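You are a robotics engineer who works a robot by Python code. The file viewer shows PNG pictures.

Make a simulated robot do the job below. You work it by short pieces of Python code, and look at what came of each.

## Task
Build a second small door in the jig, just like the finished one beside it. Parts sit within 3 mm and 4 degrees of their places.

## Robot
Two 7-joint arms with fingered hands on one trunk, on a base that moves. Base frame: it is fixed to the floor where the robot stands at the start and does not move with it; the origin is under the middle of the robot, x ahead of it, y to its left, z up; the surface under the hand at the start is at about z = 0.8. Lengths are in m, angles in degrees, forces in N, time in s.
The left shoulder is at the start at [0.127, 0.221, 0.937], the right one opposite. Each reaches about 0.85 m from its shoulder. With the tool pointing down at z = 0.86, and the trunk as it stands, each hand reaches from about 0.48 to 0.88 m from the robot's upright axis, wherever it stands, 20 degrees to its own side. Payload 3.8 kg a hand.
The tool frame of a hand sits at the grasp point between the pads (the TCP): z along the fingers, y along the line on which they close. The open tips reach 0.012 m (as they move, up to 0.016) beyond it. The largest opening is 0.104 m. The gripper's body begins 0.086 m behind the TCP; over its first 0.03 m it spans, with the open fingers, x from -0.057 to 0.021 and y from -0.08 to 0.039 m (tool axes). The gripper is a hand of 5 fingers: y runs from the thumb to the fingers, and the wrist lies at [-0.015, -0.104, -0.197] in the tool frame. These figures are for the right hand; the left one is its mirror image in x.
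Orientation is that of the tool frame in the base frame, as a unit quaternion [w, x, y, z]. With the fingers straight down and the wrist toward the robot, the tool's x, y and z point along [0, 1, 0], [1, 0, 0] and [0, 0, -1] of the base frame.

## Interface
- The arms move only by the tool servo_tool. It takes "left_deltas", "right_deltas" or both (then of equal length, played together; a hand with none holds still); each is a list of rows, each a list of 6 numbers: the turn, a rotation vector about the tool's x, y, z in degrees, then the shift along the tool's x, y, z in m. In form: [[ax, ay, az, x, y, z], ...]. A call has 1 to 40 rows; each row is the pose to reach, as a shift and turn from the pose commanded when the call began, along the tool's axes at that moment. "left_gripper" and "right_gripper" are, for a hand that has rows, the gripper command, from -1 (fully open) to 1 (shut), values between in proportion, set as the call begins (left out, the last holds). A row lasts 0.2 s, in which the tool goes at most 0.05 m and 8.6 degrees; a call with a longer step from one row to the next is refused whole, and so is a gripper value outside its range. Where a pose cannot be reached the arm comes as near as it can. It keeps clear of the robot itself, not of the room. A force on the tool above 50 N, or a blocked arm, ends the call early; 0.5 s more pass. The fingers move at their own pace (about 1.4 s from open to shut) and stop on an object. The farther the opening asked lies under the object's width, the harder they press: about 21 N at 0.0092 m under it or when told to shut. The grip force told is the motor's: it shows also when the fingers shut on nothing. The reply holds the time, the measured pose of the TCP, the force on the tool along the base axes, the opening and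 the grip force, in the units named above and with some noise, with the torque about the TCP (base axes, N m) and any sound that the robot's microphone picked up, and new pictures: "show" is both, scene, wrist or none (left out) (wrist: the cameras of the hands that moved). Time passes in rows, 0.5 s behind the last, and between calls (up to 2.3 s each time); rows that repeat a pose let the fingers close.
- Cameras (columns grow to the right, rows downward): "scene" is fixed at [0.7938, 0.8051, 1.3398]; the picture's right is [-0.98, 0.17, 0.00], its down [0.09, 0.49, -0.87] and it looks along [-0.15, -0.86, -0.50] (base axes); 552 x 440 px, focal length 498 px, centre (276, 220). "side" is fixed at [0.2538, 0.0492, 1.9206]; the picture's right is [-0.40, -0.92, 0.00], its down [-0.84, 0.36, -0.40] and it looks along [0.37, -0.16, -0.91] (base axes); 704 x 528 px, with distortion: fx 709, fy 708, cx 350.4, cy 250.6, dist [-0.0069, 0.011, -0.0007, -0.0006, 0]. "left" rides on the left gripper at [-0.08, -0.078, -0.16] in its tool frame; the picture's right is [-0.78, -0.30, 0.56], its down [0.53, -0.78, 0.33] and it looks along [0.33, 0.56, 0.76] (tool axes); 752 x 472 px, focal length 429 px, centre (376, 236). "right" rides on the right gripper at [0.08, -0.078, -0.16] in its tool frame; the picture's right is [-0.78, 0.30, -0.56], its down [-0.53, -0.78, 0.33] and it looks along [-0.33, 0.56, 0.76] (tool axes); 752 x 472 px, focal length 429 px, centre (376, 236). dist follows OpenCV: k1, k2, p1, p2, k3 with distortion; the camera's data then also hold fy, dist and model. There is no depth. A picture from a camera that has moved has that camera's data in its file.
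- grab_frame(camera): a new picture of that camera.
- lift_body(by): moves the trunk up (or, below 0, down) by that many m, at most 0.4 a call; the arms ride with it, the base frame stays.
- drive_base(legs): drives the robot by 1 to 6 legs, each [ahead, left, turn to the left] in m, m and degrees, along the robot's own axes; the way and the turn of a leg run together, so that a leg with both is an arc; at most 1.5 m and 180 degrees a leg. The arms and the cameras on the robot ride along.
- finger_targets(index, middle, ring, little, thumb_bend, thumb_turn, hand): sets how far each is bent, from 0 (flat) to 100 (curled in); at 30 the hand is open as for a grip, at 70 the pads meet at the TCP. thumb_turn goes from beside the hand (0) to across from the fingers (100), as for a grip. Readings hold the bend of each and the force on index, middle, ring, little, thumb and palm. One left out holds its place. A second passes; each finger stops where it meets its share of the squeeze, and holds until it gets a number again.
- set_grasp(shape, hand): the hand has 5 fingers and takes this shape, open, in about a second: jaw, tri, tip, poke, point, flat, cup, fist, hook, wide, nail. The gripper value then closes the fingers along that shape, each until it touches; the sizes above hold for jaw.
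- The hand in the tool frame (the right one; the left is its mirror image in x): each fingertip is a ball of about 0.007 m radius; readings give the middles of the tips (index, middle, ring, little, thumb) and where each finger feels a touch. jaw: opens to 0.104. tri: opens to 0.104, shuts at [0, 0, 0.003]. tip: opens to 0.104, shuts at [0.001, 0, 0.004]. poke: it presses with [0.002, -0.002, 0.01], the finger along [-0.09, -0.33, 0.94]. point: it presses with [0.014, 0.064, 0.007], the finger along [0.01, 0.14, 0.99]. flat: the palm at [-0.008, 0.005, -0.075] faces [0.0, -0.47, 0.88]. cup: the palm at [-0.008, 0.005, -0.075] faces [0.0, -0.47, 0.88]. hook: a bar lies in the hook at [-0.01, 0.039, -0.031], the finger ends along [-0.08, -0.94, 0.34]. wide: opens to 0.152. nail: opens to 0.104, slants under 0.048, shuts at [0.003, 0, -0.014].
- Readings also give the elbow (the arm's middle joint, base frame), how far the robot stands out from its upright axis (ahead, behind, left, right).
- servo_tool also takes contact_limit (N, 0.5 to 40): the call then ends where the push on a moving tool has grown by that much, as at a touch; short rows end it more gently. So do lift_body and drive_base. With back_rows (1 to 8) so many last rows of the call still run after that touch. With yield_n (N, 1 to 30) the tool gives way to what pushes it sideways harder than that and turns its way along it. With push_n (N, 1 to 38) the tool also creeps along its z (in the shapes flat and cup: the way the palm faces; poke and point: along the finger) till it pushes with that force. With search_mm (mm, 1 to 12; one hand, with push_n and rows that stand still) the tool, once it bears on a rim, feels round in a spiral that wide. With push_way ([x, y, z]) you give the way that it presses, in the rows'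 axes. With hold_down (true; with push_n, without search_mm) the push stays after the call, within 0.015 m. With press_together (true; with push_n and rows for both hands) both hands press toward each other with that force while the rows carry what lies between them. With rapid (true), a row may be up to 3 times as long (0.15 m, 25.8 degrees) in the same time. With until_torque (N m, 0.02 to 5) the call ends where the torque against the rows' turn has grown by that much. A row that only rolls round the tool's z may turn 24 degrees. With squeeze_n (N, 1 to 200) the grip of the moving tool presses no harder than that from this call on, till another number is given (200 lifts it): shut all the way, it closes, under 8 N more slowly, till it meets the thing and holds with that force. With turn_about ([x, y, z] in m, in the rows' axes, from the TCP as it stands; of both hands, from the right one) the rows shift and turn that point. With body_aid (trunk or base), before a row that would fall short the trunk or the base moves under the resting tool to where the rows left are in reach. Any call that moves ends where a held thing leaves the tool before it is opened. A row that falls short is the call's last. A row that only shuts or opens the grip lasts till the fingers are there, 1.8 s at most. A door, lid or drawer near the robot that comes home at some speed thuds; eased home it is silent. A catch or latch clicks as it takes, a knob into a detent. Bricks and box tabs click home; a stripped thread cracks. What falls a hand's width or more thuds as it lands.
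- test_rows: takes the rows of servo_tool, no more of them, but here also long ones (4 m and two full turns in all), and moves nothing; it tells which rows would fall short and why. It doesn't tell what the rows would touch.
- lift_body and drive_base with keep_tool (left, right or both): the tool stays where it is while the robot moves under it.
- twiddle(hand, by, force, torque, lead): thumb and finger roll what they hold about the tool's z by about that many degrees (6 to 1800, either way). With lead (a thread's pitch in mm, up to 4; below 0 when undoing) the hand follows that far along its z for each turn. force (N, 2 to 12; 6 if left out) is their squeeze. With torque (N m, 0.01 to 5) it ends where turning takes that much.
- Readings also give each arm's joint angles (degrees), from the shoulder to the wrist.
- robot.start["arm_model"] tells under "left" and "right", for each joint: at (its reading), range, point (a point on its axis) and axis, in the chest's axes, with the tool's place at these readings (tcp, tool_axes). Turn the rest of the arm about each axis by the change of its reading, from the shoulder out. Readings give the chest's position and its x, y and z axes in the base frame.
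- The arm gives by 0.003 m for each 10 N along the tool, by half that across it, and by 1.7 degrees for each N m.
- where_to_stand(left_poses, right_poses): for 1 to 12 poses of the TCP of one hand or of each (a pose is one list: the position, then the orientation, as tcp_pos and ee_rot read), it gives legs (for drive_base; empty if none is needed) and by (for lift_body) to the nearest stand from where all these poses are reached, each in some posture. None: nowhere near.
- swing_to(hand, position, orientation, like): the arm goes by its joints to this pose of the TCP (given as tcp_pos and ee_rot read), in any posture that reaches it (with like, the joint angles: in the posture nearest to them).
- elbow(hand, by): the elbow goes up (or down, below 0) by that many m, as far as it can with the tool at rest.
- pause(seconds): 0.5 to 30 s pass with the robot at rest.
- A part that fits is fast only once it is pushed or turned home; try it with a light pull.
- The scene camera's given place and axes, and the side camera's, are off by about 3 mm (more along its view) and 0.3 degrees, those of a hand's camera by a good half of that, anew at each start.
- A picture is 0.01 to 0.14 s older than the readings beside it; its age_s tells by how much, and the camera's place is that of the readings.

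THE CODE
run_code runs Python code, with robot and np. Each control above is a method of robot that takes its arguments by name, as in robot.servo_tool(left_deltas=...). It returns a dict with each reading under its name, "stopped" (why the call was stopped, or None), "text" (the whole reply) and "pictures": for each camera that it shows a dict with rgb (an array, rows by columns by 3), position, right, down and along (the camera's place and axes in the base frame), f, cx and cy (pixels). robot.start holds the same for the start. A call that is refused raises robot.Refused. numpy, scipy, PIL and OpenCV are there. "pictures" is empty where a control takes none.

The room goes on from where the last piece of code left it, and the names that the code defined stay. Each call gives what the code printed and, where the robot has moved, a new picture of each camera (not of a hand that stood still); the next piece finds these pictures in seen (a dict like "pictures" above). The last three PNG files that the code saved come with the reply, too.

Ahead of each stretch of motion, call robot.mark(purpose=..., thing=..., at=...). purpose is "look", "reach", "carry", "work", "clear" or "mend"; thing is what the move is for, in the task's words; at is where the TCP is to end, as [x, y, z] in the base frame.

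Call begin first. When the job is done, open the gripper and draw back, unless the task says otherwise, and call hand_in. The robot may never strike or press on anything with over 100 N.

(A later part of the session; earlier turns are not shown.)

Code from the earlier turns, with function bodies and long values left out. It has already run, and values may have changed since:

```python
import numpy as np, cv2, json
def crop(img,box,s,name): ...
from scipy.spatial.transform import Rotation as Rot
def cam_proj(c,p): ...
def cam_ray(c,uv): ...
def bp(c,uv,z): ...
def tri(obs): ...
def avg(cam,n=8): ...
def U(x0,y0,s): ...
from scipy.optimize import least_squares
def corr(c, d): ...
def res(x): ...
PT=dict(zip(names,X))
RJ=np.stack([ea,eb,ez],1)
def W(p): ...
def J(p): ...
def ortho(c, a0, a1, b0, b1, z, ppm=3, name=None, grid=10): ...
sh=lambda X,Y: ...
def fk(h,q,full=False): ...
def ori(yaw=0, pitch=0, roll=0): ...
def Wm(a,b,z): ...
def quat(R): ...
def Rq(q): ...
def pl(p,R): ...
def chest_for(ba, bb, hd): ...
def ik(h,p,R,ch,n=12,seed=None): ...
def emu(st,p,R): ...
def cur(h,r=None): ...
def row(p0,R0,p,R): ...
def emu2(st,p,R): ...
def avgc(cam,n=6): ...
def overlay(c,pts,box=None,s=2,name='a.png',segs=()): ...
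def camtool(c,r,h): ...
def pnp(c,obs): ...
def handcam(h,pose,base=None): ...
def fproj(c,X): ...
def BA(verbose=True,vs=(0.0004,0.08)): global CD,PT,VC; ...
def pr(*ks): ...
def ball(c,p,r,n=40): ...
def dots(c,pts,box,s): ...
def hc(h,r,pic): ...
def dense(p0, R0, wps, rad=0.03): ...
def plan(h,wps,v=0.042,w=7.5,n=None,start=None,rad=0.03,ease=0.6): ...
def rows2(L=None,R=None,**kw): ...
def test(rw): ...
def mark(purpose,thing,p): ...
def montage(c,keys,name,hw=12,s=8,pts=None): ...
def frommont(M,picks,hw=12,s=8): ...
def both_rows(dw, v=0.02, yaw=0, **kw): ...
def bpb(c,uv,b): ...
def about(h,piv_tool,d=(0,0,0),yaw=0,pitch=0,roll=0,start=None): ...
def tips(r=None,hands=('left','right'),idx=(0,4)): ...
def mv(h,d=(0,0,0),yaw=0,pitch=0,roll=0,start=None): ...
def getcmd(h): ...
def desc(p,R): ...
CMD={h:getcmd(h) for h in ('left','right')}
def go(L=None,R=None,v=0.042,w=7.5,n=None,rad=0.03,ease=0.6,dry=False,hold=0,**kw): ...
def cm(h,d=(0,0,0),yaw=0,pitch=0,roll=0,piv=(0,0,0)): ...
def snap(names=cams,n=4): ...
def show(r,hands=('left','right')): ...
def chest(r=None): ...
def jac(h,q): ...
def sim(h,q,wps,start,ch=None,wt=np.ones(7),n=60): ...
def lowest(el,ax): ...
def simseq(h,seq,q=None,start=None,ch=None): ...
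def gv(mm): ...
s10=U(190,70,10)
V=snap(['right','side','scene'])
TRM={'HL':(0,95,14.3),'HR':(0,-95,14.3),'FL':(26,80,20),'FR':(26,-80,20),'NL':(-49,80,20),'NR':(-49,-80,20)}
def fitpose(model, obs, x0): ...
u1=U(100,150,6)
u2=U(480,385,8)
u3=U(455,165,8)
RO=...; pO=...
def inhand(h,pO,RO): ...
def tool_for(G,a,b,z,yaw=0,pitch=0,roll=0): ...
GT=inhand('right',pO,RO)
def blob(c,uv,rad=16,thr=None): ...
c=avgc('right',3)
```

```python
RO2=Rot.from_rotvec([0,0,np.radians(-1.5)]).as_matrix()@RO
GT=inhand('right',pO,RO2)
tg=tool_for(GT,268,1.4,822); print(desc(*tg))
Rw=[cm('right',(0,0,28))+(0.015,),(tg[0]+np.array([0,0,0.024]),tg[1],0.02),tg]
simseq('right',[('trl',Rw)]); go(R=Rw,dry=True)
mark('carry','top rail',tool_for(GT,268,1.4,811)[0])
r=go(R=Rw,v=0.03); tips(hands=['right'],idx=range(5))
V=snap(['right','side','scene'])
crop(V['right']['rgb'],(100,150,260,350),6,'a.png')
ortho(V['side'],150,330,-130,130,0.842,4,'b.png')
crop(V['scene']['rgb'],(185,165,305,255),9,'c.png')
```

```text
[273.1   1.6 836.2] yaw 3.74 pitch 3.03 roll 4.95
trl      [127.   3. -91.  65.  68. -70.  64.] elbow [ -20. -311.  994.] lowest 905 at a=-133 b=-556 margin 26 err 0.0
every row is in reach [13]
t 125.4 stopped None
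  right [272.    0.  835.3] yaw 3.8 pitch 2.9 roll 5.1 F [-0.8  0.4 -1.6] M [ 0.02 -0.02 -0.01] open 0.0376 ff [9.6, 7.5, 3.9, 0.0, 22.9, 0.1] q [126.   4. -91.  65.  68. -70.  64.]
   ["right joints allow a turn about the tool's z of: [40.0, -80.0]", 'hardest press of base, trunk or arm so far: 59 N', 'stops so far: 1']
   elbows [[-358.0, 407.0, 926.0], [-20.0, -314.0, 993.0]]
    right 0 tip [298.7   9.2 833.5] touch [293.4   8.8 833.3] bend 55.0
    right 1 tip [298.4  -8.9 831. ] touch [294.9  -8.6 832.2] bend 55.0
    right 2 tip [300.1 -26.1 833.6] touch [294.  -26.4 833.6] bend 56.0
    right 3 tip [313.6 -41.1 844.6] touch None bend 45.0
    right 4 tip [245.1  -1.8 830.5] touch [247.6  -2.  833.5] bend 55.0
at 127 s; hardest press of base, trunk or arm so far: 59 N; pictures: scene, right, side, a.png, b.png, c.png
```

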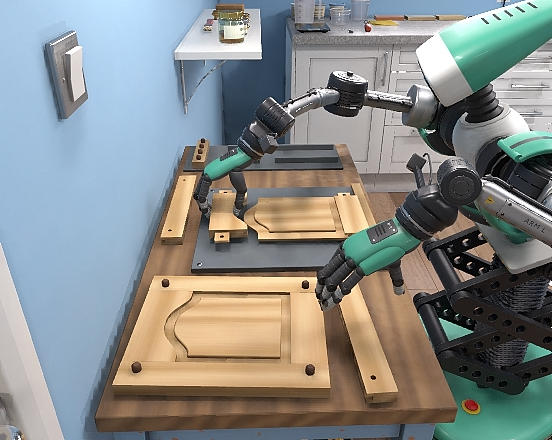

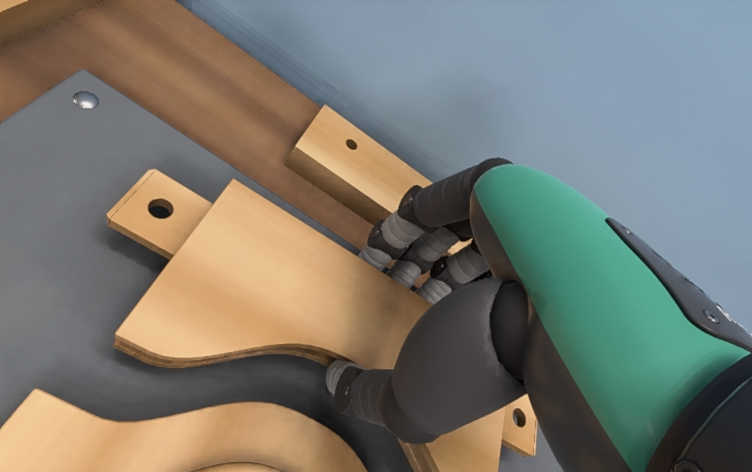

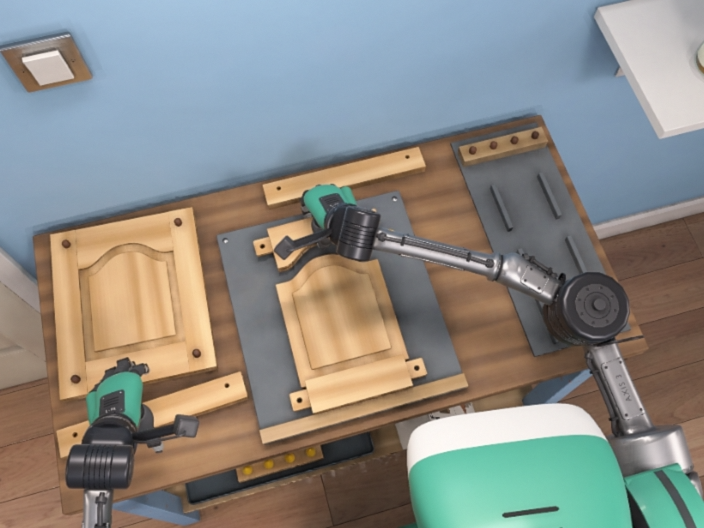

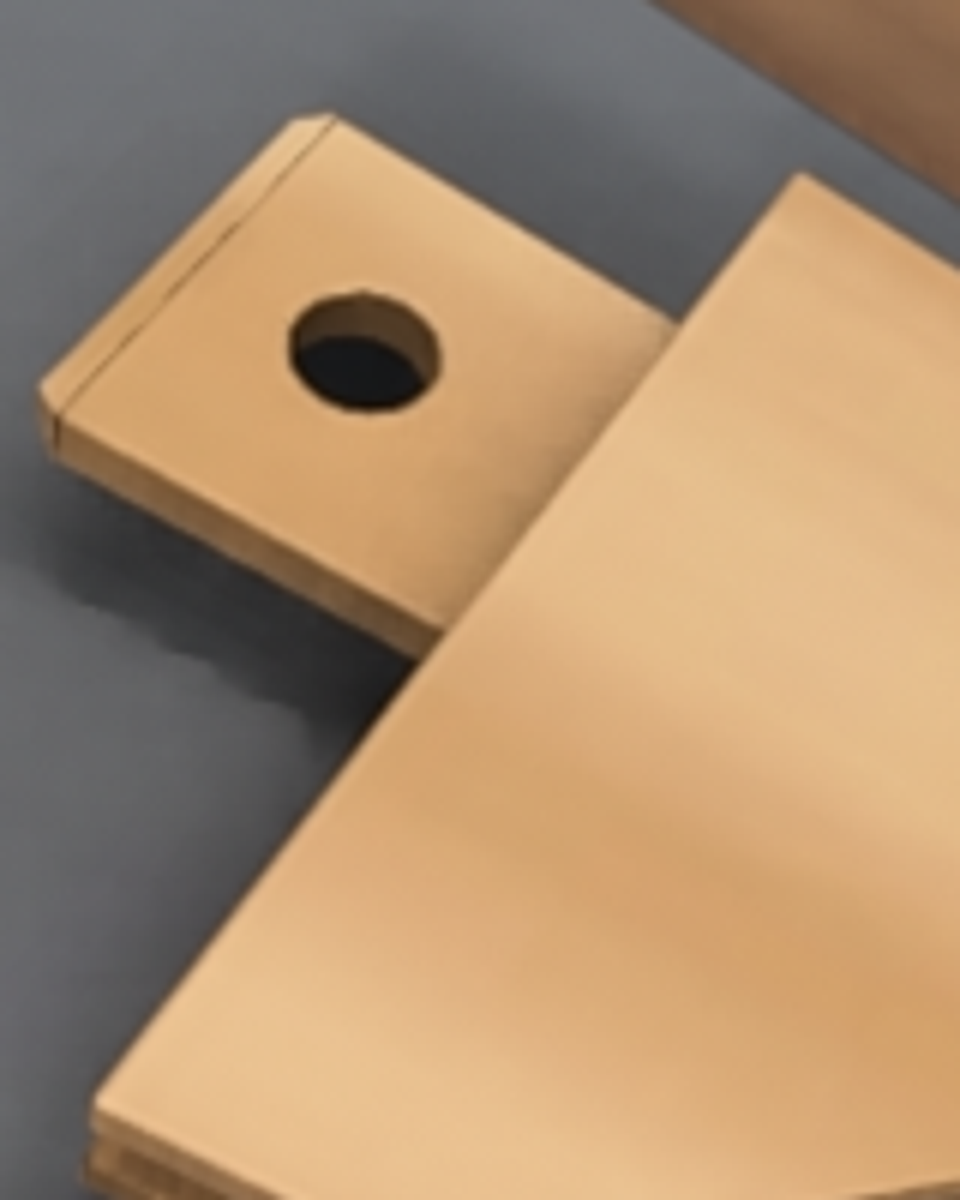

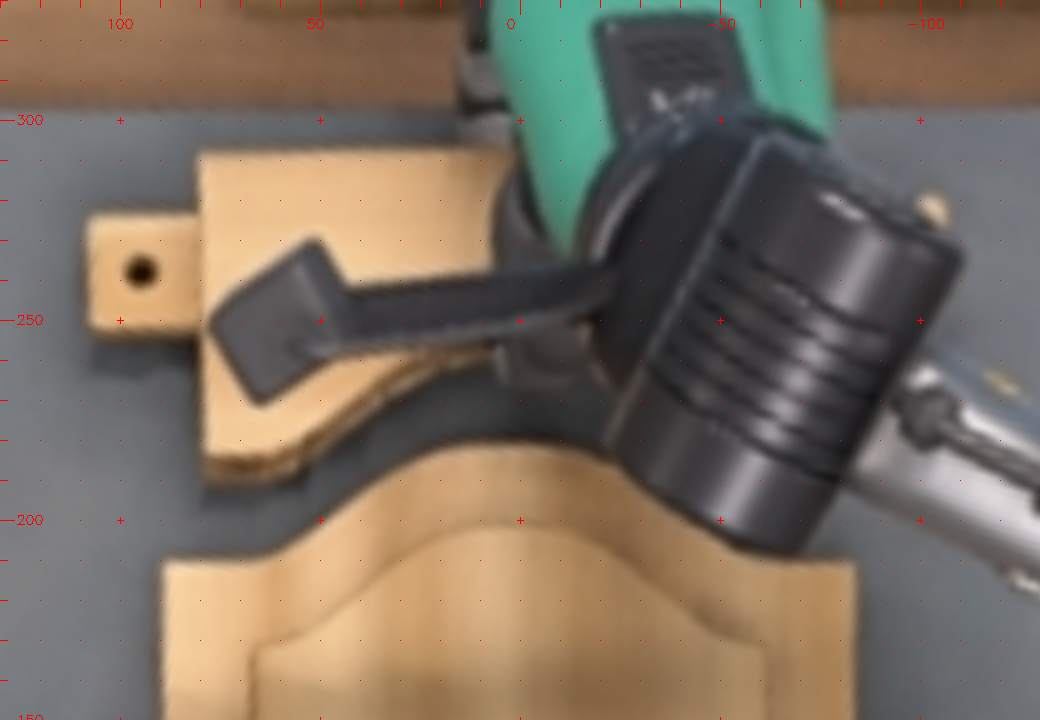

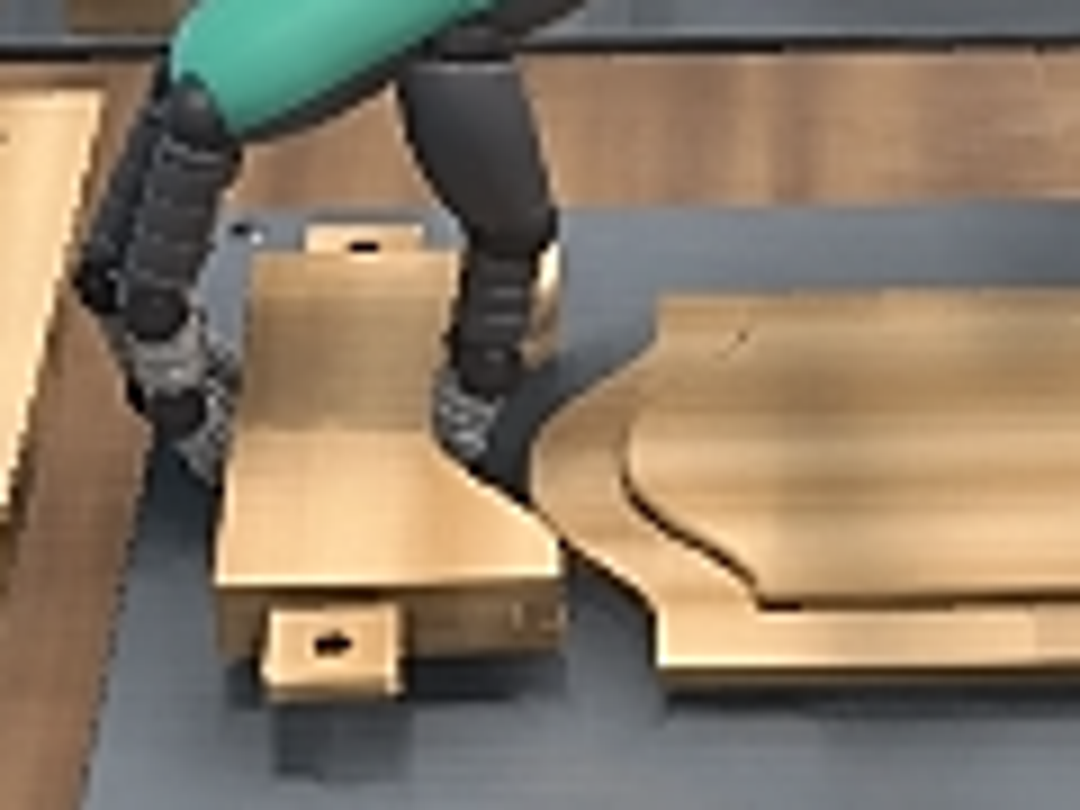

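```python
r=go(R=[cm('right',(0,2,-5),-1.2,0.7),cm('right',(0,2,-13),-1.2,0.7)],v=0.003,contact_limit=3); tips(hands=['right'],idx=range(5))
V=snap(['right','side','scene'])
ortho(V['side'],150,330,-130,130,0.831,4,'b.png')
crop(V['scene']['rgb'],(185,165,305,255),9,'c.png')
print(desc(*CMD['right']))
```

```text
t 131.0 stopped stopped in row 6 (right hand): the force on the tool changed by as much as was asked; the commanded pose now lies on the row's line, as far along as the tool got
  right [273.2   4.  825.4] yaw 2.6 pitch 3.4 roll 5.1 F [-0.4 -0.5 -0.3] M [-0.01  0.03  0.03] open 0.0376 ff [9.8, 7.1, 3.1, 0.0, 22.3, 0.0] q [125.   3. -92.  65.  66. -70.  67.]
   ["right joints allow a turn about the tool's z of: [40.0, -80.0]", 'hardest press of base, trunk or arm so far: 59 N', 'stops so far: 1', "stopped in row 6 (right hand): the force on the tool changed by as much as was asked; the commanded pose now lies on the row's line, as far along as the tool got"]
   elbows [[-358.0, 407.0, 926.0], [-17.0, -310.0, 992.0]]
    right 0 tip [300.1  12.6 823.9] touch [295.7  11.9 823.3] bend 55.0
    right 1 tip [299.4  -5.5 821.4] touch [294.9  -4.6 821.6] bend 56.0
    right 2 tip [299.7 -22.8 823.7] touch [294.3 -21.5 824. ] bend 56.0
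    right 3 tip [314.  -37.2 836.2] touch None bend 45.0
    right 4 tip [245.3   3.8 821.1] touch [249.    3.7 823.1] bend 55.0
[273.2   3.8 825. ] yaw 2.61 pitch 3.74 roll 4.91
at 133 s; hardest press of base, trunk or arm so far: 59 N; pictures: scene, right, side, b.png, c.png
```

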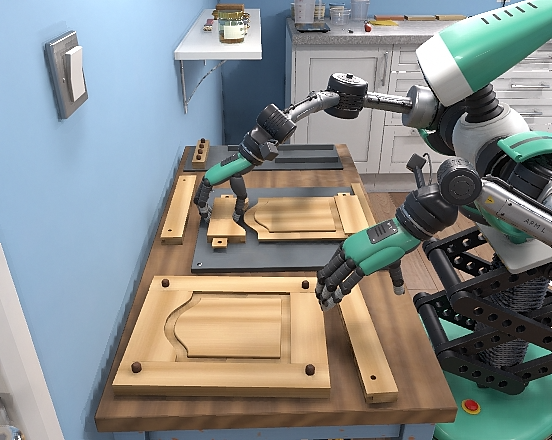

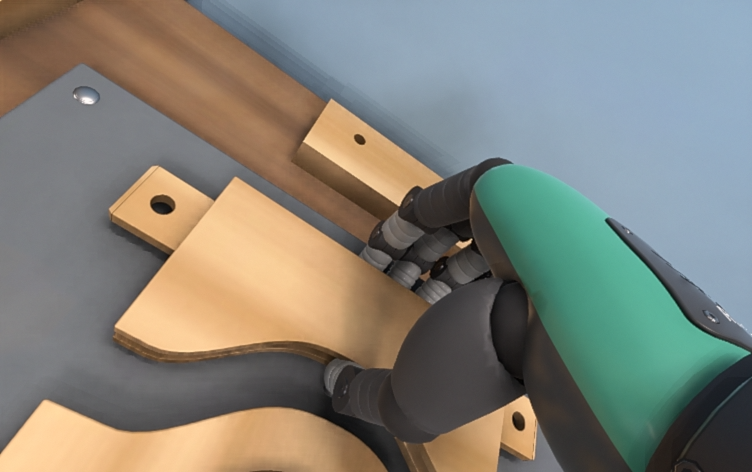

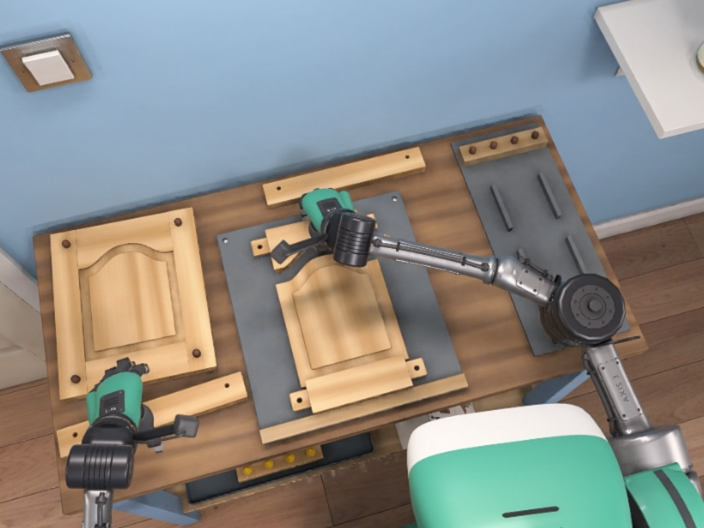

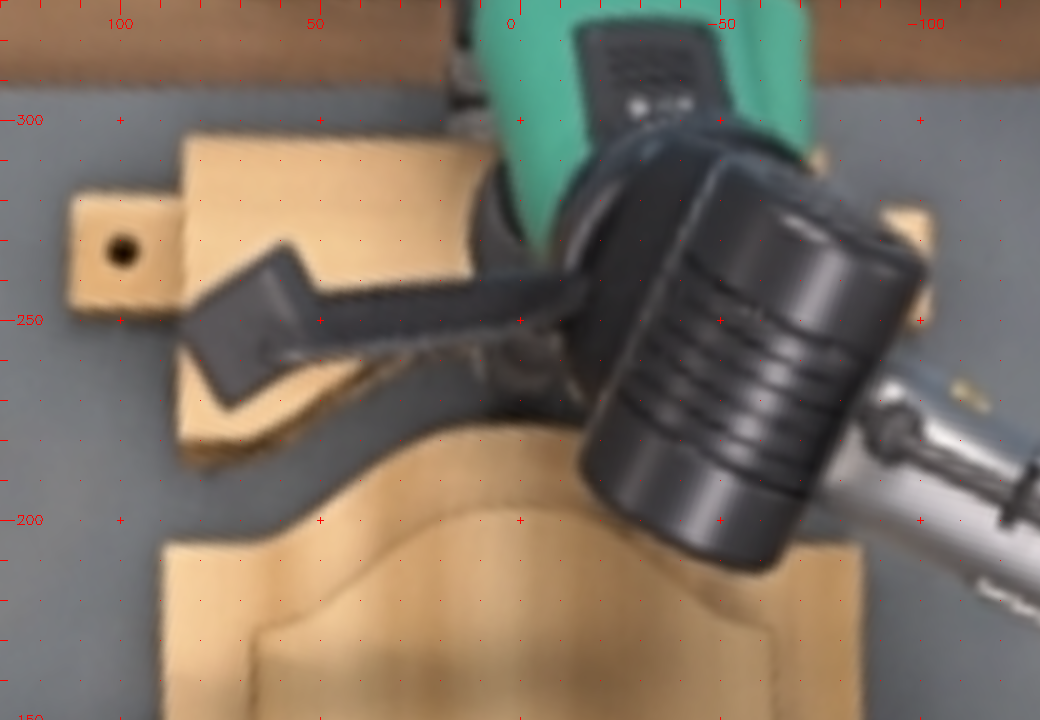

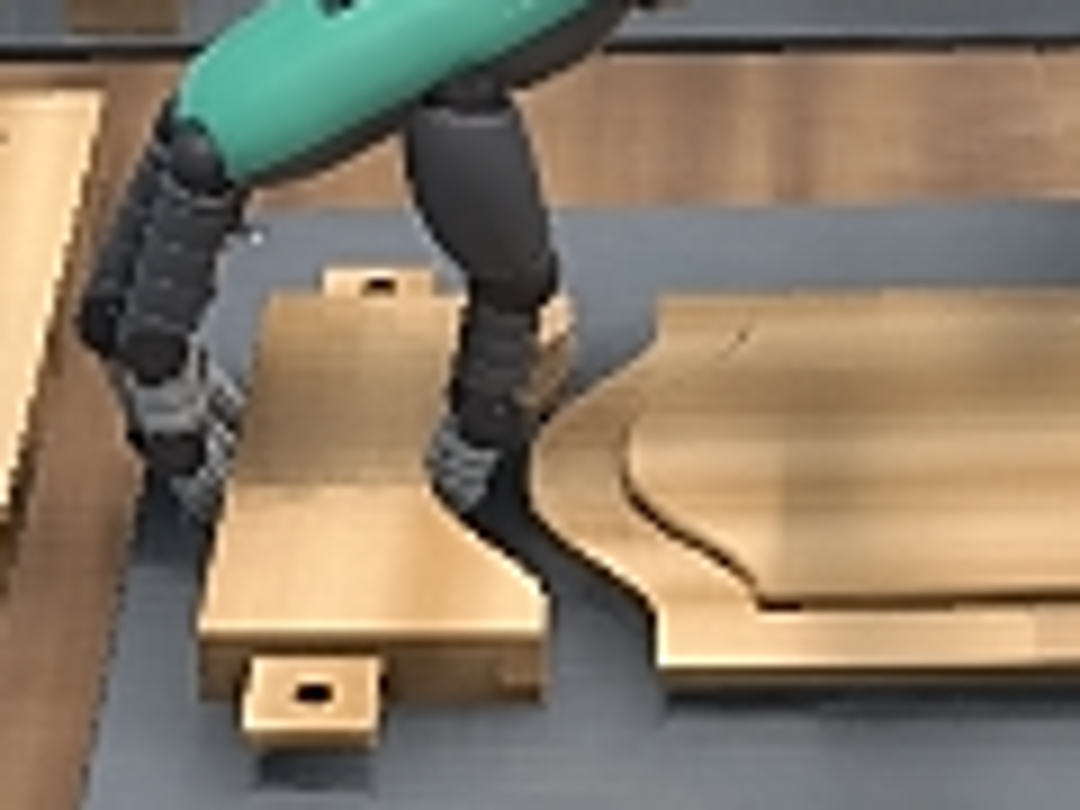

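```python
r=go(R=[cm('right',(0,-3.6,0),1.0)],n=2)
V=snap(['side'])
ortho(V['side'],150,330,-130,130,0.831,4,'b.png')
# plan: let go, tip the hand about the fingertips, draw the rail home
pv=(-0.003,0.034,0.0035)
def tipped(a,b,z,yaw,pitch,roll,pv):
    R=ori(yaw,pitch,roll); return Wm(a,b,z)-R@np.array(pv),R
Rw=[tipped(305,1,826,0,-12,4,pv),tipped(276,1,826,0,-13,4,pv)]
for w in Rw: print(desc(*w))
simseq('right',[('t',Rw[:1]),('p',Rw[1:])]); go(R=Rw,dry=True)
```

```text
t 135.6 stopped None
  right [273.6   0.3 826.1] yaw 3.4 pitch 3.4 roll 5.1 F [0.6 0.2 0.8] M [ 0.01  0.08 -0.06] open 0.0374 ff [10.7, 6.1, 3.5, 0.0, 24.6, 0.1] q [125.   4. -92.  66.  66. -70.  66.]
   ["right joints allow a turn about the tool's z of: [50.0, -80.0]", 'hardest press of base, trunk or arm so far: 59 N', 'stops so far: 1']
   elbows [[-358.0, 407.0, 926.0], [-21.0, -315.0, 989.0]]
[272.5   3.3 836.7] yaw -0.00 pitch -12.00 roll 4.00
[243.7   3.2 837.2] yaw -0.00 pitch -13.00 roll 4.00
t        [125. -11. -86.  36.  79. -80.  48.] elbow [ -32. -241.  992.] lowest 926 at a=-20 b=-314 margin 12 err 0.0
p        [125.  -4. -86.  50.  79. -82.  55.] elbow [ -25. -273.  995.] lowest 929 at a=-32 b=-242 margin 13 err 0.0
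every row is in reach [4]
at 137 s; hardest press of base, trunk or arm so far: 59 N; pictures: scene, right, side, b.png
```

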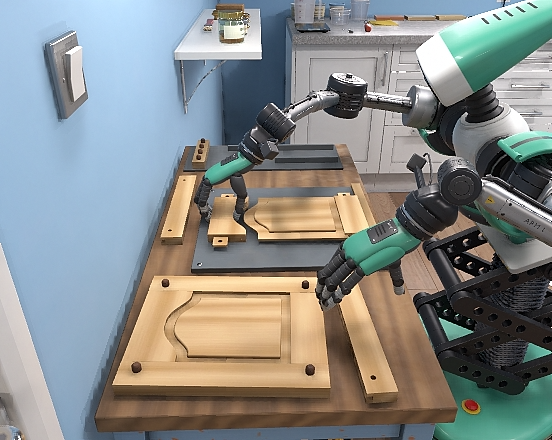

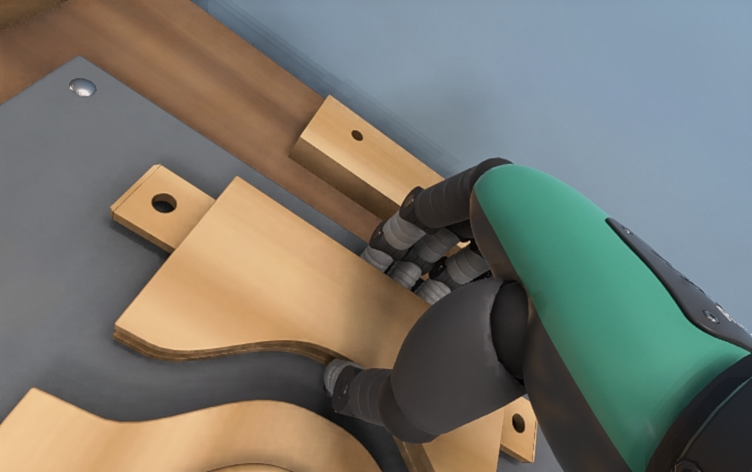

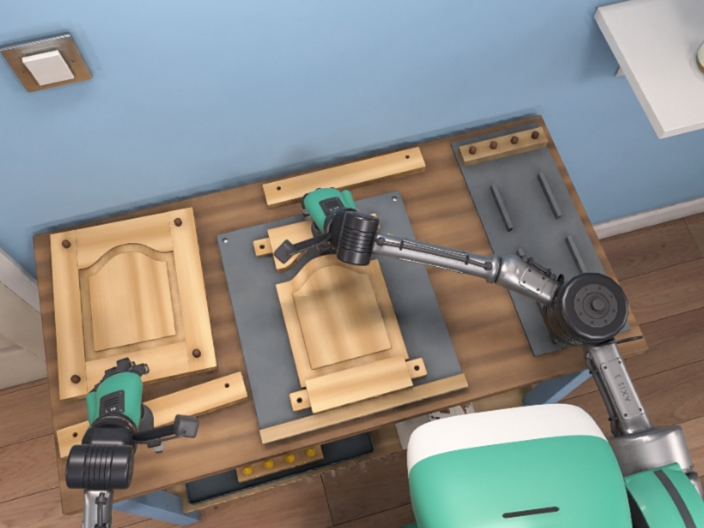

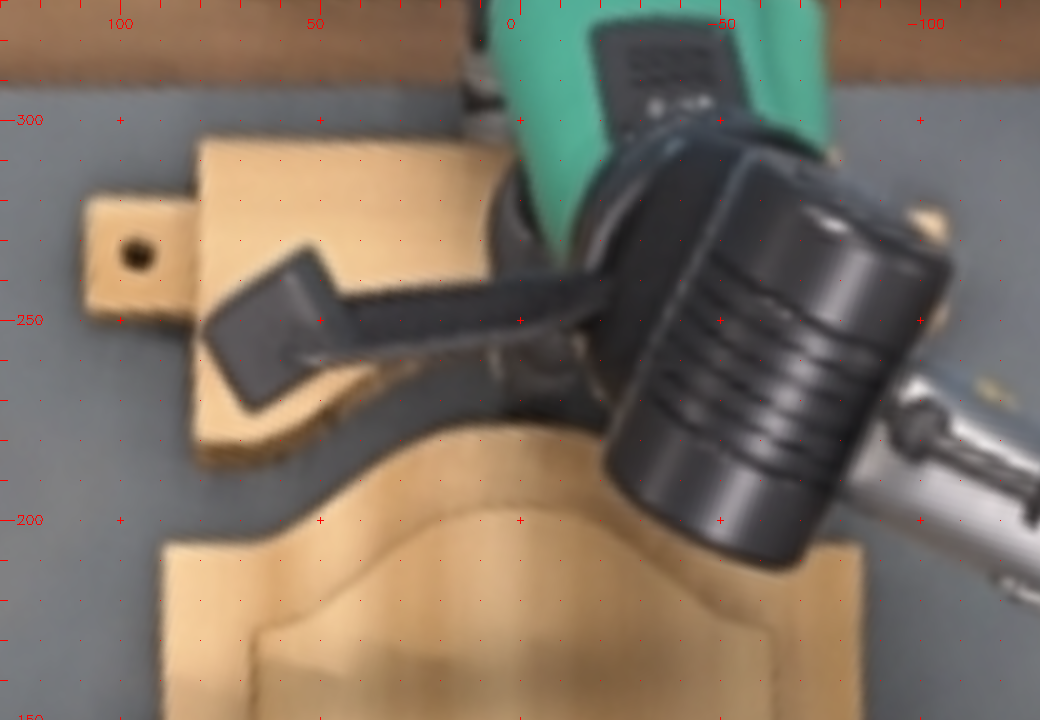

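```python
mark('work','top rail',tipped(270.5,1,825,0,-13,4,pv)[0])
r=go(R=[cm('right')],n=2,hold=1,right_gripper=gv(53)); tips(hands=['right'],idx=range(5))
r=go(R=[tipped(306,1,825,0,-13,4,pv)],w=4); tips(hands=['right'],idx=range(5))
V=snap(['side','scene'],2)
ortho(V['side'],150,330,-130,130,0.831,4,'b.png')
crop(V['scene']['rgb'],(185,165,305,255),9,'c.png')
```

```text
t 139.3 stopped None
  right [271.6   0.2 825.8] yaw 3.4 pitch 3.4 roll 5.1 F [ 0.2 -0.3  3.1] M [-0.04  0.11  0.  ] open 0.0555 ff [0.0, 0.0, 0.1, 0.0, 3.4, 0.0] q [125.   4. -91.  66.  66. -70.  66.]
   ["right joints allow a turn about the tool's z of: [50.0, -80.0]", 'hardest press of base, trunk or arm so far: 59 N', 'stops so far: 1']
   elbows [[-358.0, 407.0, 926.0], [-21.0, -314.0, 989.0]]
    right 0 tip [305.5   8.3 824.9] touch None bend 50.0
    right 1 tip [305.7  -8.9 823. ] touch None bend 49.0
    right 2 tip [306.6 -25.5 824.1] touch None bend 49.0
    right 3 tip [311.1 -42.2 836.5] touch None bend 48.0
    right 4 tip [235.7  -1.8 819.6] touch [234.7  -6.7 811.3] bend 46.0
t 141.1 stopped None
  right [274.3   2.5 836.8] yaw 0.1 pitch -13.0 roll 3.8 F [-0.3  0.8  0.5] M [-0.02  0.01  0.01] open 0.0539 ff [0.0, 0.0, 0.0, 0.0, 0.0, 0.1] q [125. -12. -85.  32.  79. -80.  46.]
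   ["right joints allow a turn about the tool's z of: [10.0, -50.0]", 'hardest press of base, trunk or arm so far: 59 N', 'stops so far: 1']
   elbows [[-358.0, 407.0, 926.0], [-32.0, -235.0, 990.0]]
    right 0 tip [306.8   9.2 826.1] touch None bend 50.0
    right 1 tip [306.   -8.  824.9] touch None bend 49.0
    right 2 tip [306.6 -24.6 826.2] touch None bend 49.0
    right 3 tip [312.7 -40.3 836.8] touch None bend 50.0
    right 4 tip [239.8   2.3 841.9] touch None bend 48.0
at 142 s; hardest press of base, trunk or arm so far: 59 N; pictures: scene, right, side, b.png, c.png
```

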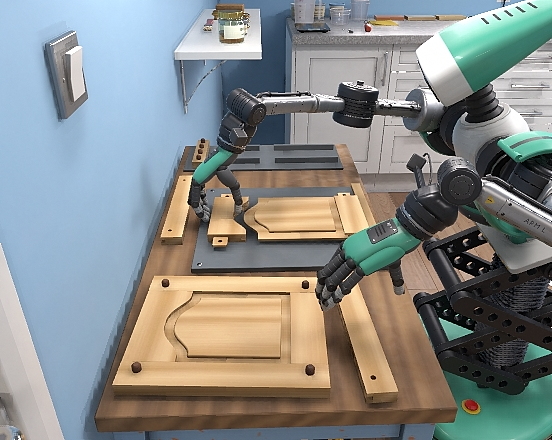

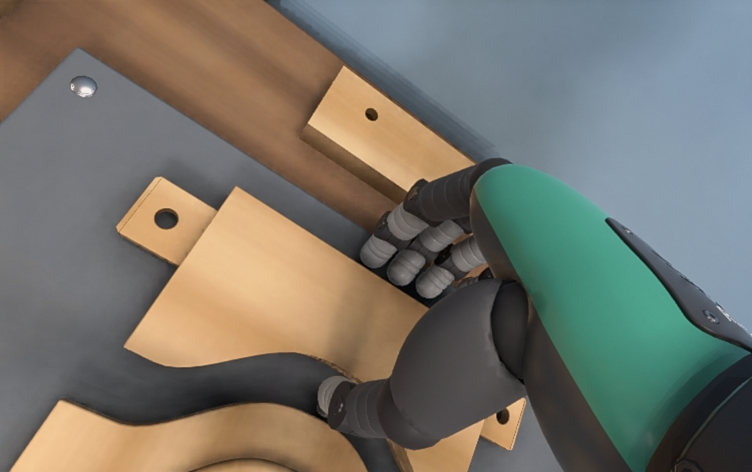

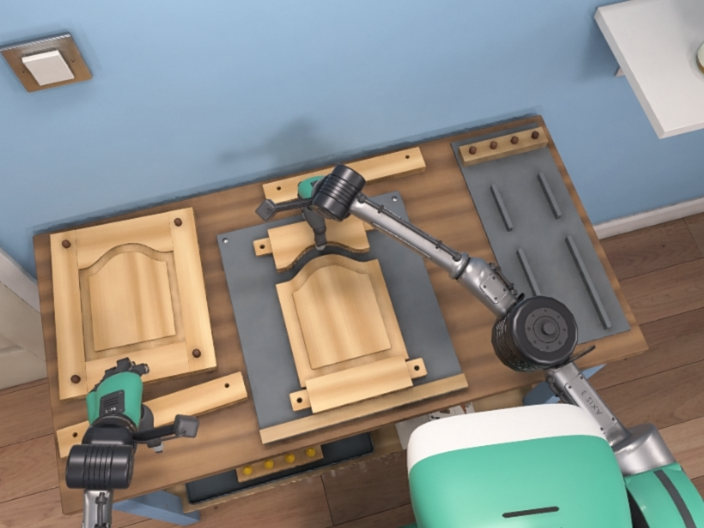

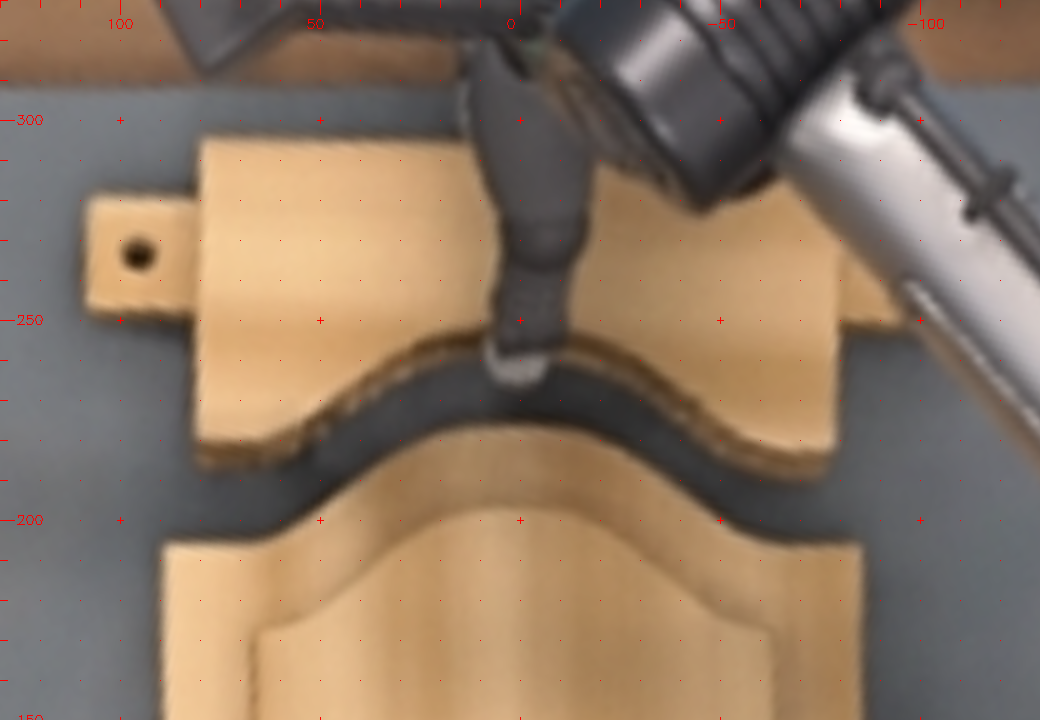

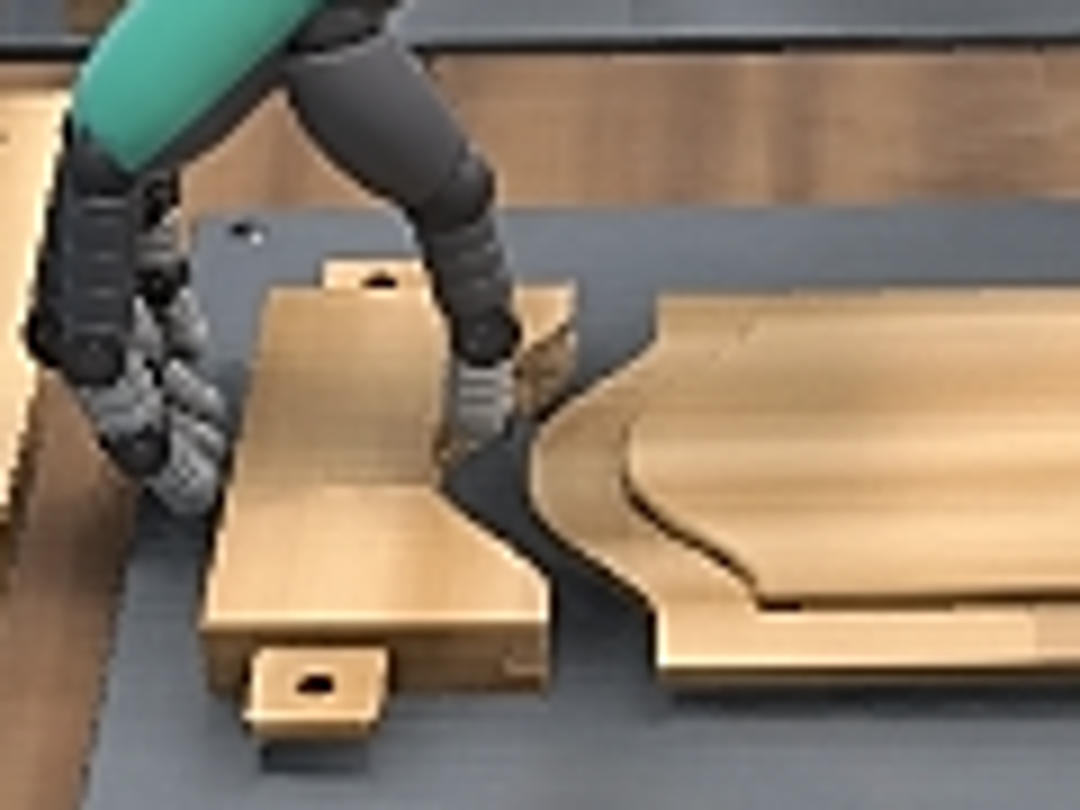

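```python
r=go(R=[cm('right',(-35,0,-1))],v=0.005,contact_limit=4); tips(hands=['right'],idx=range(5))
V=snap(['side','scene','right'],4)
ortho(V['side'],-40,300,-130,130,0.8255,4,'b.png')
crop(V['scene']['rgb'],(185,165,305,255),9,'c.png')
```

```text
t 146.0 stopped None
  right [239.5   2.3 836. ] yaw 0.1 pitch -13.0 roll 3.8 F [0.4 1.  0.1] M [ 0.04  0.04 -0.01] open 0.0543 ff [0.8, 0.5, 0.1, 0.0, 0.0, 0.0] q [125.  -3. -85.  53.  77. -83.  57.]
   ["right joints allow a turn about the tool's z of: [30.0, -70.0]", 'hardest press of base, trunk or arm so far: 59 N', 'stops so far: 1']
   elbows [[-358.0, 407.0, 926.0], [-22.0, -279.0, 991.0]]
    right 0 tip [272.    9.1 825.3] touch [265.2   8.8 825.6] bend 49.0
    right 1 tip [271.2  -8.2 824.1] touch [266.5  -7.9 824.2] bend 49.0
    right 2 tip [271.8 -24.7 825.4] touch None bend 49.0
    right 3 tip [277.8 -40.4 836. ] touch None bend 50.0
    right 4 tip [204.9   2.1 841.1] touch None bend 48.0
at 148 s; hardest press of base, trunk or arm so far: 59 N; pictures: scene, right, side, b.png, c.png
```

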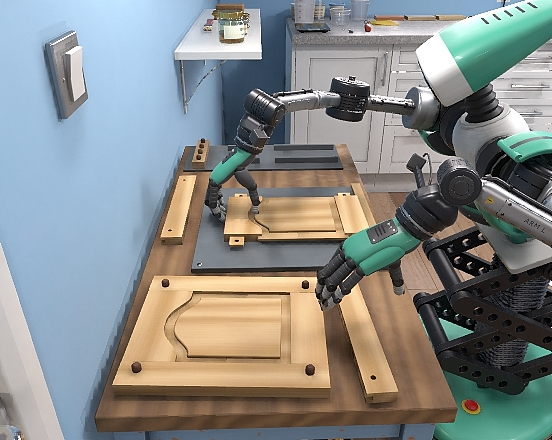

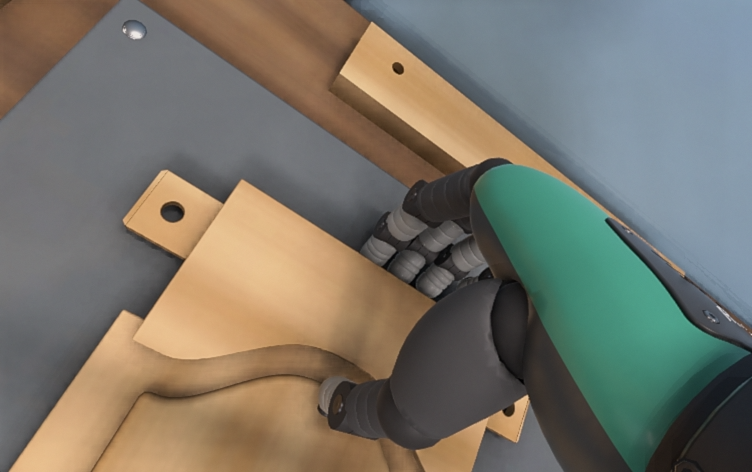

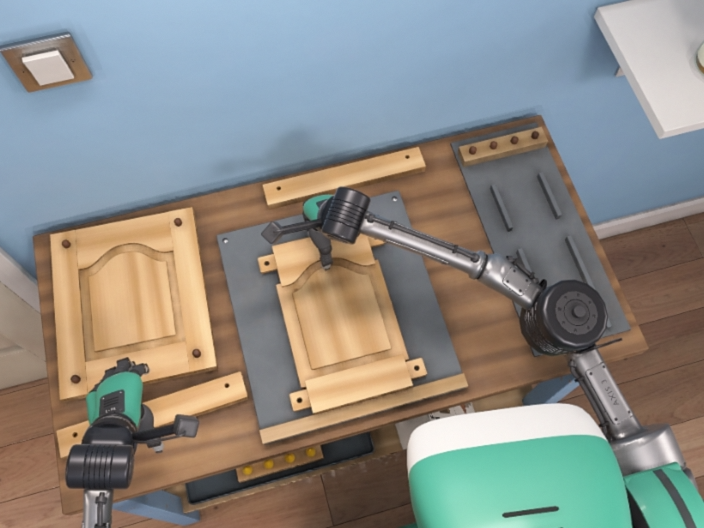

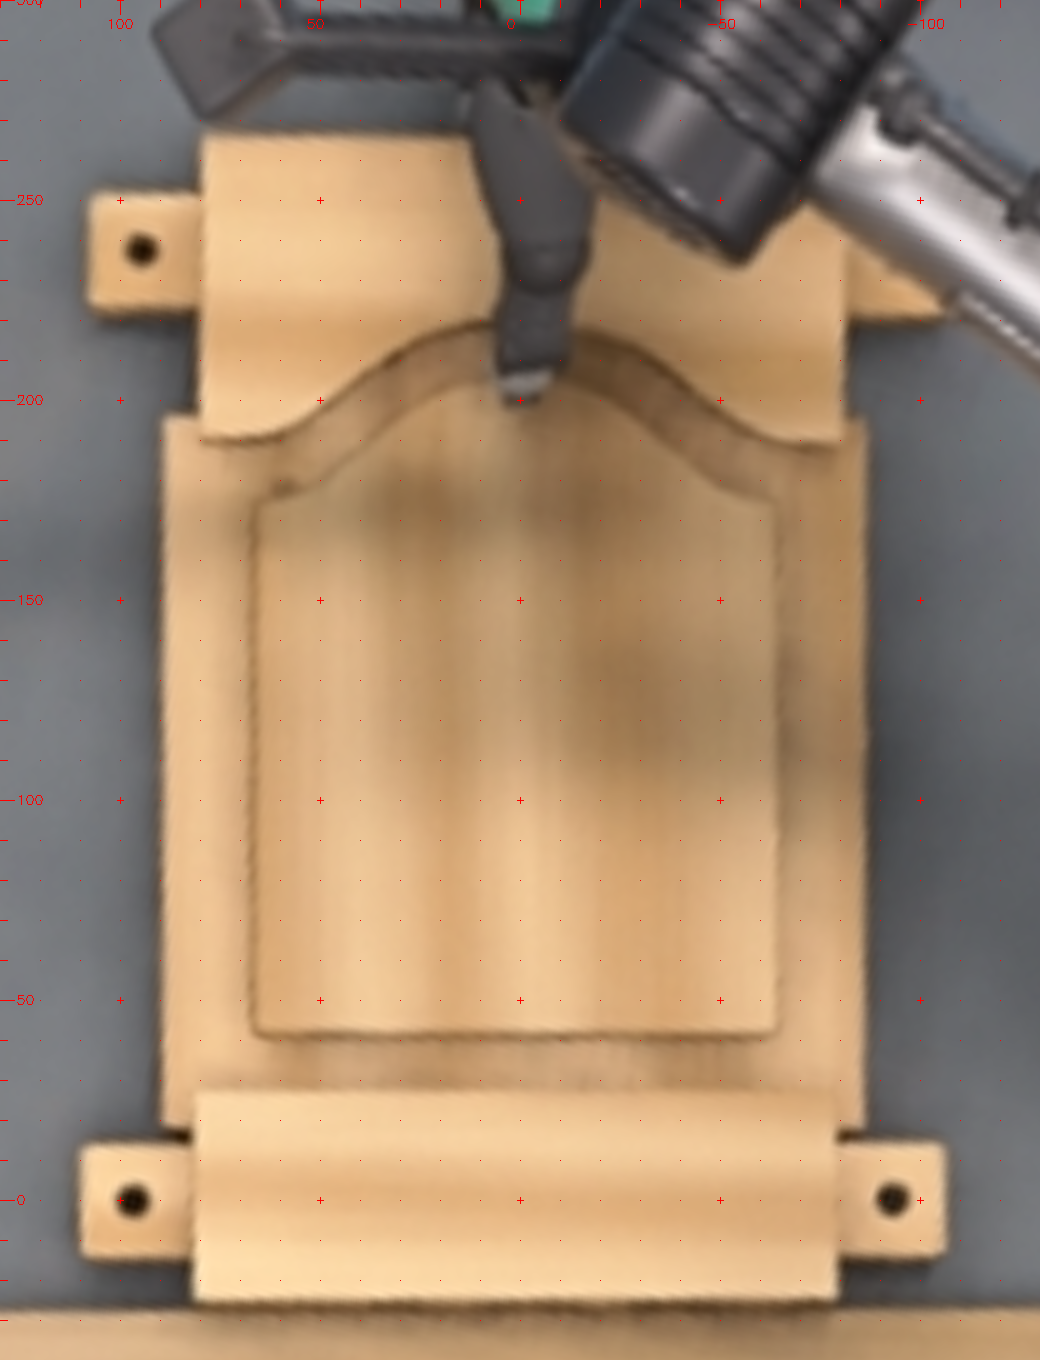

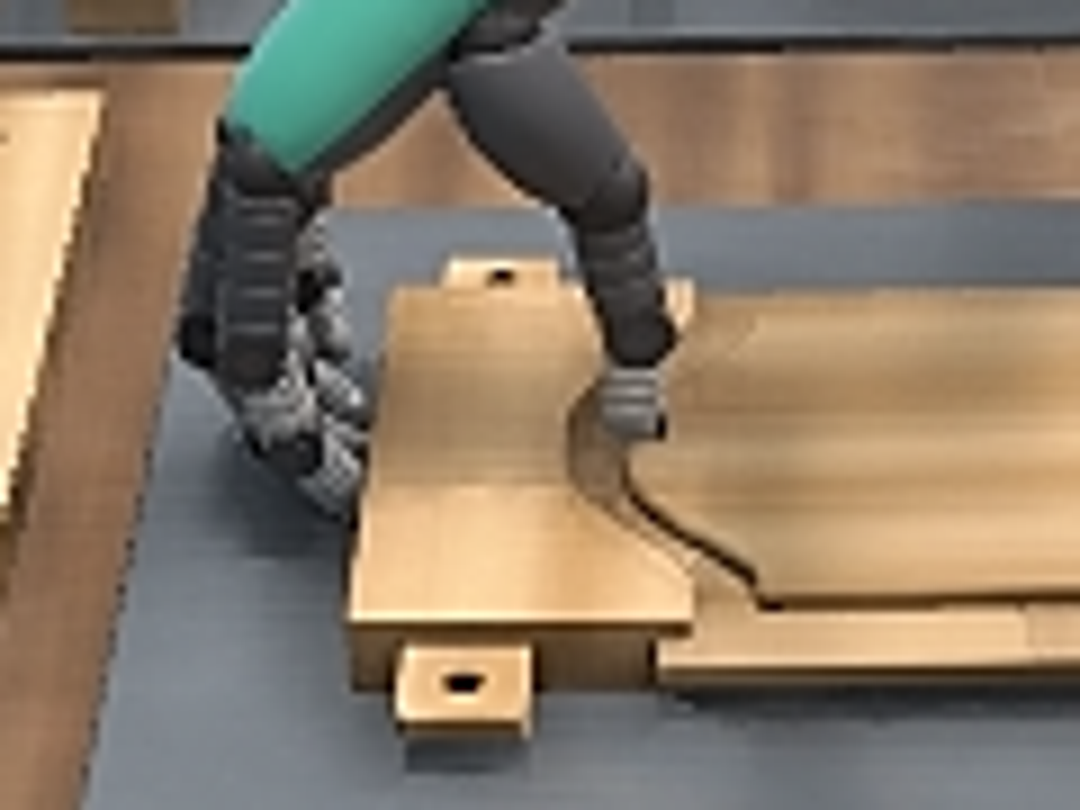

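```python
def hole(c,p,rad=7):
    uv=cam_proj(c,p)[0]; x0,y0=int(uv[0])-rad,int(uv[1])-rad
    q=c['rgb'][y0:y0+2*rad+1,x0:x0+2*rad+1].astype(float)[...,0]
    big=cv2.resize(q,None,fx=8,fy=8,interpolation=cv2.INTER_CUBIC)
    bg=np.percentile(q,70); th=0.5*(bg+q[rad-3:rad+4,rad-3:rad+4].min())
    n,lab,st,ce=cv2.connectedComponentsWithStats((big<th).astype(np.uint8))
    i=1+np.argmin([np.linalg.norm((ce[k]+.5)/8+[x0,y0]-uv) for k in range(1,n)])
    u=(ce[i]+.5)/8+[x0,y0]; return J(bp(c,u,p[2]))*1000,u
V=snap(['side','scene'],10)
for cn in ('side','scene'):
    print(cn)
    for n,p in (('bL',Wm(0,96.4,825.5)),('bR',Wm(0,-93.6,825.5)),('tL',Wm(237.5,94.7,825.5)),('tR',Wm(236,-95,825.5)),('AL',PT['AHL']),('AR',PT['AHR']),('BL',PT['BHL']),('BR',PT['BHR'])):
        try: print('  ',n,np.round(hole(V[cn],p,5)[0],1))
        except Exception as e: print(n,e)
```

```text
side
   bL [ -0.4  96.6 825.5]
   bR [ -0.1 -93.1 825.5]
   tL [236.5  94.5 825.5]
   tR [238.4 -94.9 825.5]
   AL [374.3  42.5 819.3]
   AR [ 376.  -195.4  819.3]
   BL [ 40.2 437.9 819.3]
   BR [ 53.5 200.5 819.3]
scene
   bL [ -3.6  82.7 825.5]
   bR [ -0.1 -94.  825.5]
   tL [236.7  95.7 825.5]
   tR [234.3 -95.7 825.5]
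   AL [374.3  42.5 819.3]
   AR [ 375.7 -194.8  819.3]
   BL [ 40.2 438.2 819.3]
   BR [ 49.2 192.8 819.3]
at 152 s; hardest press of base, trunk or arm so far: 59 N; pictures: none, as the robot has not moved
```

```python
pr('ALF','ALN','ARF','ARN','AHL','AHR')
oA=ori(0.35,4,0)
Rw=[cm('right',(7,0,8))+(0.004,),cm('right',(12,-5,40))+(0.02,),(Wm(318,-70,880),ori(0.35,2,0))]
simseq('right',[('A',Rw)])
mark('clear','top rail',Rw[1][0])
r=go(R=Rw,v=0.03)
mark('reach','stile',Wm(366,-76,815))
r=show(robot.set_grasp(shape='tip',hand='right'),['right'])
r=go(R=[(Wm(335,-74,872),oA),(Wm(361,-76,848),oA)],n=6,right_gripper=gv(56)); tips(hands=['right'],idx=range(5)); print(r['right_fingertips'])
V=snap(['scene','right'],4); R9=r
crop(V['scene']['rgb'],(140,130,260,250),9,'c.png')
```

```text
ALF [389.5  67.9 819.3]
ALN [346.7  68.2 819.3]
ARF [ 391.1 -221.4  819.1]
ARN [ 349.  -221.5  819.2]
AHL [374.4  42.9 819.3]
AHR [ 375.9 -195.1  819.3]
A        [128.   3. -88.  52.  69. -75.  50.] elbow [ -24. -312. 1008.] lowest 927 at a=-23 b=-277 margin 16 err 0.0
t 154.0 stopped None
  right [318.1 -72.4 880.2] yaw 0.5 pitch 1.9 roll 0.1 F [-0.8 -0.2  0.8] M [-0.01  0.02  0.01] open 0.0532 ff [0.0, 0.1, 0.1, 0.1, 0.1, 0.0] q [129.   4. -88.  53.  70. -75.  50.]
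   ["right joints allow a turn about the tool's z of: [30.0, -60.0]", 'hardest press of base, trunk or arm so far: 59 N', 'stops so far: 1']
   elbows [[-357.0, 409.0, 927.0], [-23.0, -316.0, 1008.0]]
t 155.0 stopped None
  right [318.3 -71.8 879.8] yaw 0.5 pitch 1.9 roll 0.1 F [-0.1 -0.3  0.4] M [-0.02 -0.01  0.02] open 0.0968 ff [0.0, 0.0, 0.1, 0.0, 0.0, 0.1] q [129.   4. -88.  52.  70. -75.  50.]
   ['hardest press of base, trunk or arm so far: 59 N', 'stops so far: 1']
   elbows [[-357.0, 409.0, 927.0], [-23.0, -316.0, 1008.0]]
t 156.8 stopped None
  right [361.8 -74.7 850.7] yaw 0.5 pitch 3.7 roll 0.1 F [-1.7 -0.  -0.8] M [-0.02 -0.01 -0.03] open 0.0551 ff [0.0, 0.1, 0.0, 0.0, 0.1, 0.0] q [125.  -3. -88.  37.  68. -68.  43.]
   ["right joints allow a turn about the tool's z of: [20.0, -40.0]", 'hardest press of base, trunk or arm so far: 59 N', 'stops so far: 1']
   elbows [[-357.0, 409.0, 927.0], [-23.0, -279.0, 983.0]]
    right 0 tip [396.1 -73.6 849.1] touch None bend 48.0
    right 1 tip [355.1 -84.1 897.9] touch None bend 93.0
    right 2 tip [ 351.  -100.1  905.2] touch None bend 95.0
    right 3 tip [ 350.6 -110.5  911.6] touch None bend 96.0
    right 4 tip [327.4 -74.9 845.7] touch None bend 48.0
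[[0.0008, 0.0341, 0.0038], [-0.0093, -0.0037, -0.0476], [-0.0252, -0.0074, -0.0551], [-0.0356, -0.0075, -0.0616], [0.0001, -0.0346, 0.0028]]
at 158 s; hardest press of base, trunk or arm so far: 59 N; pictures: scene, right, side, c.png
```

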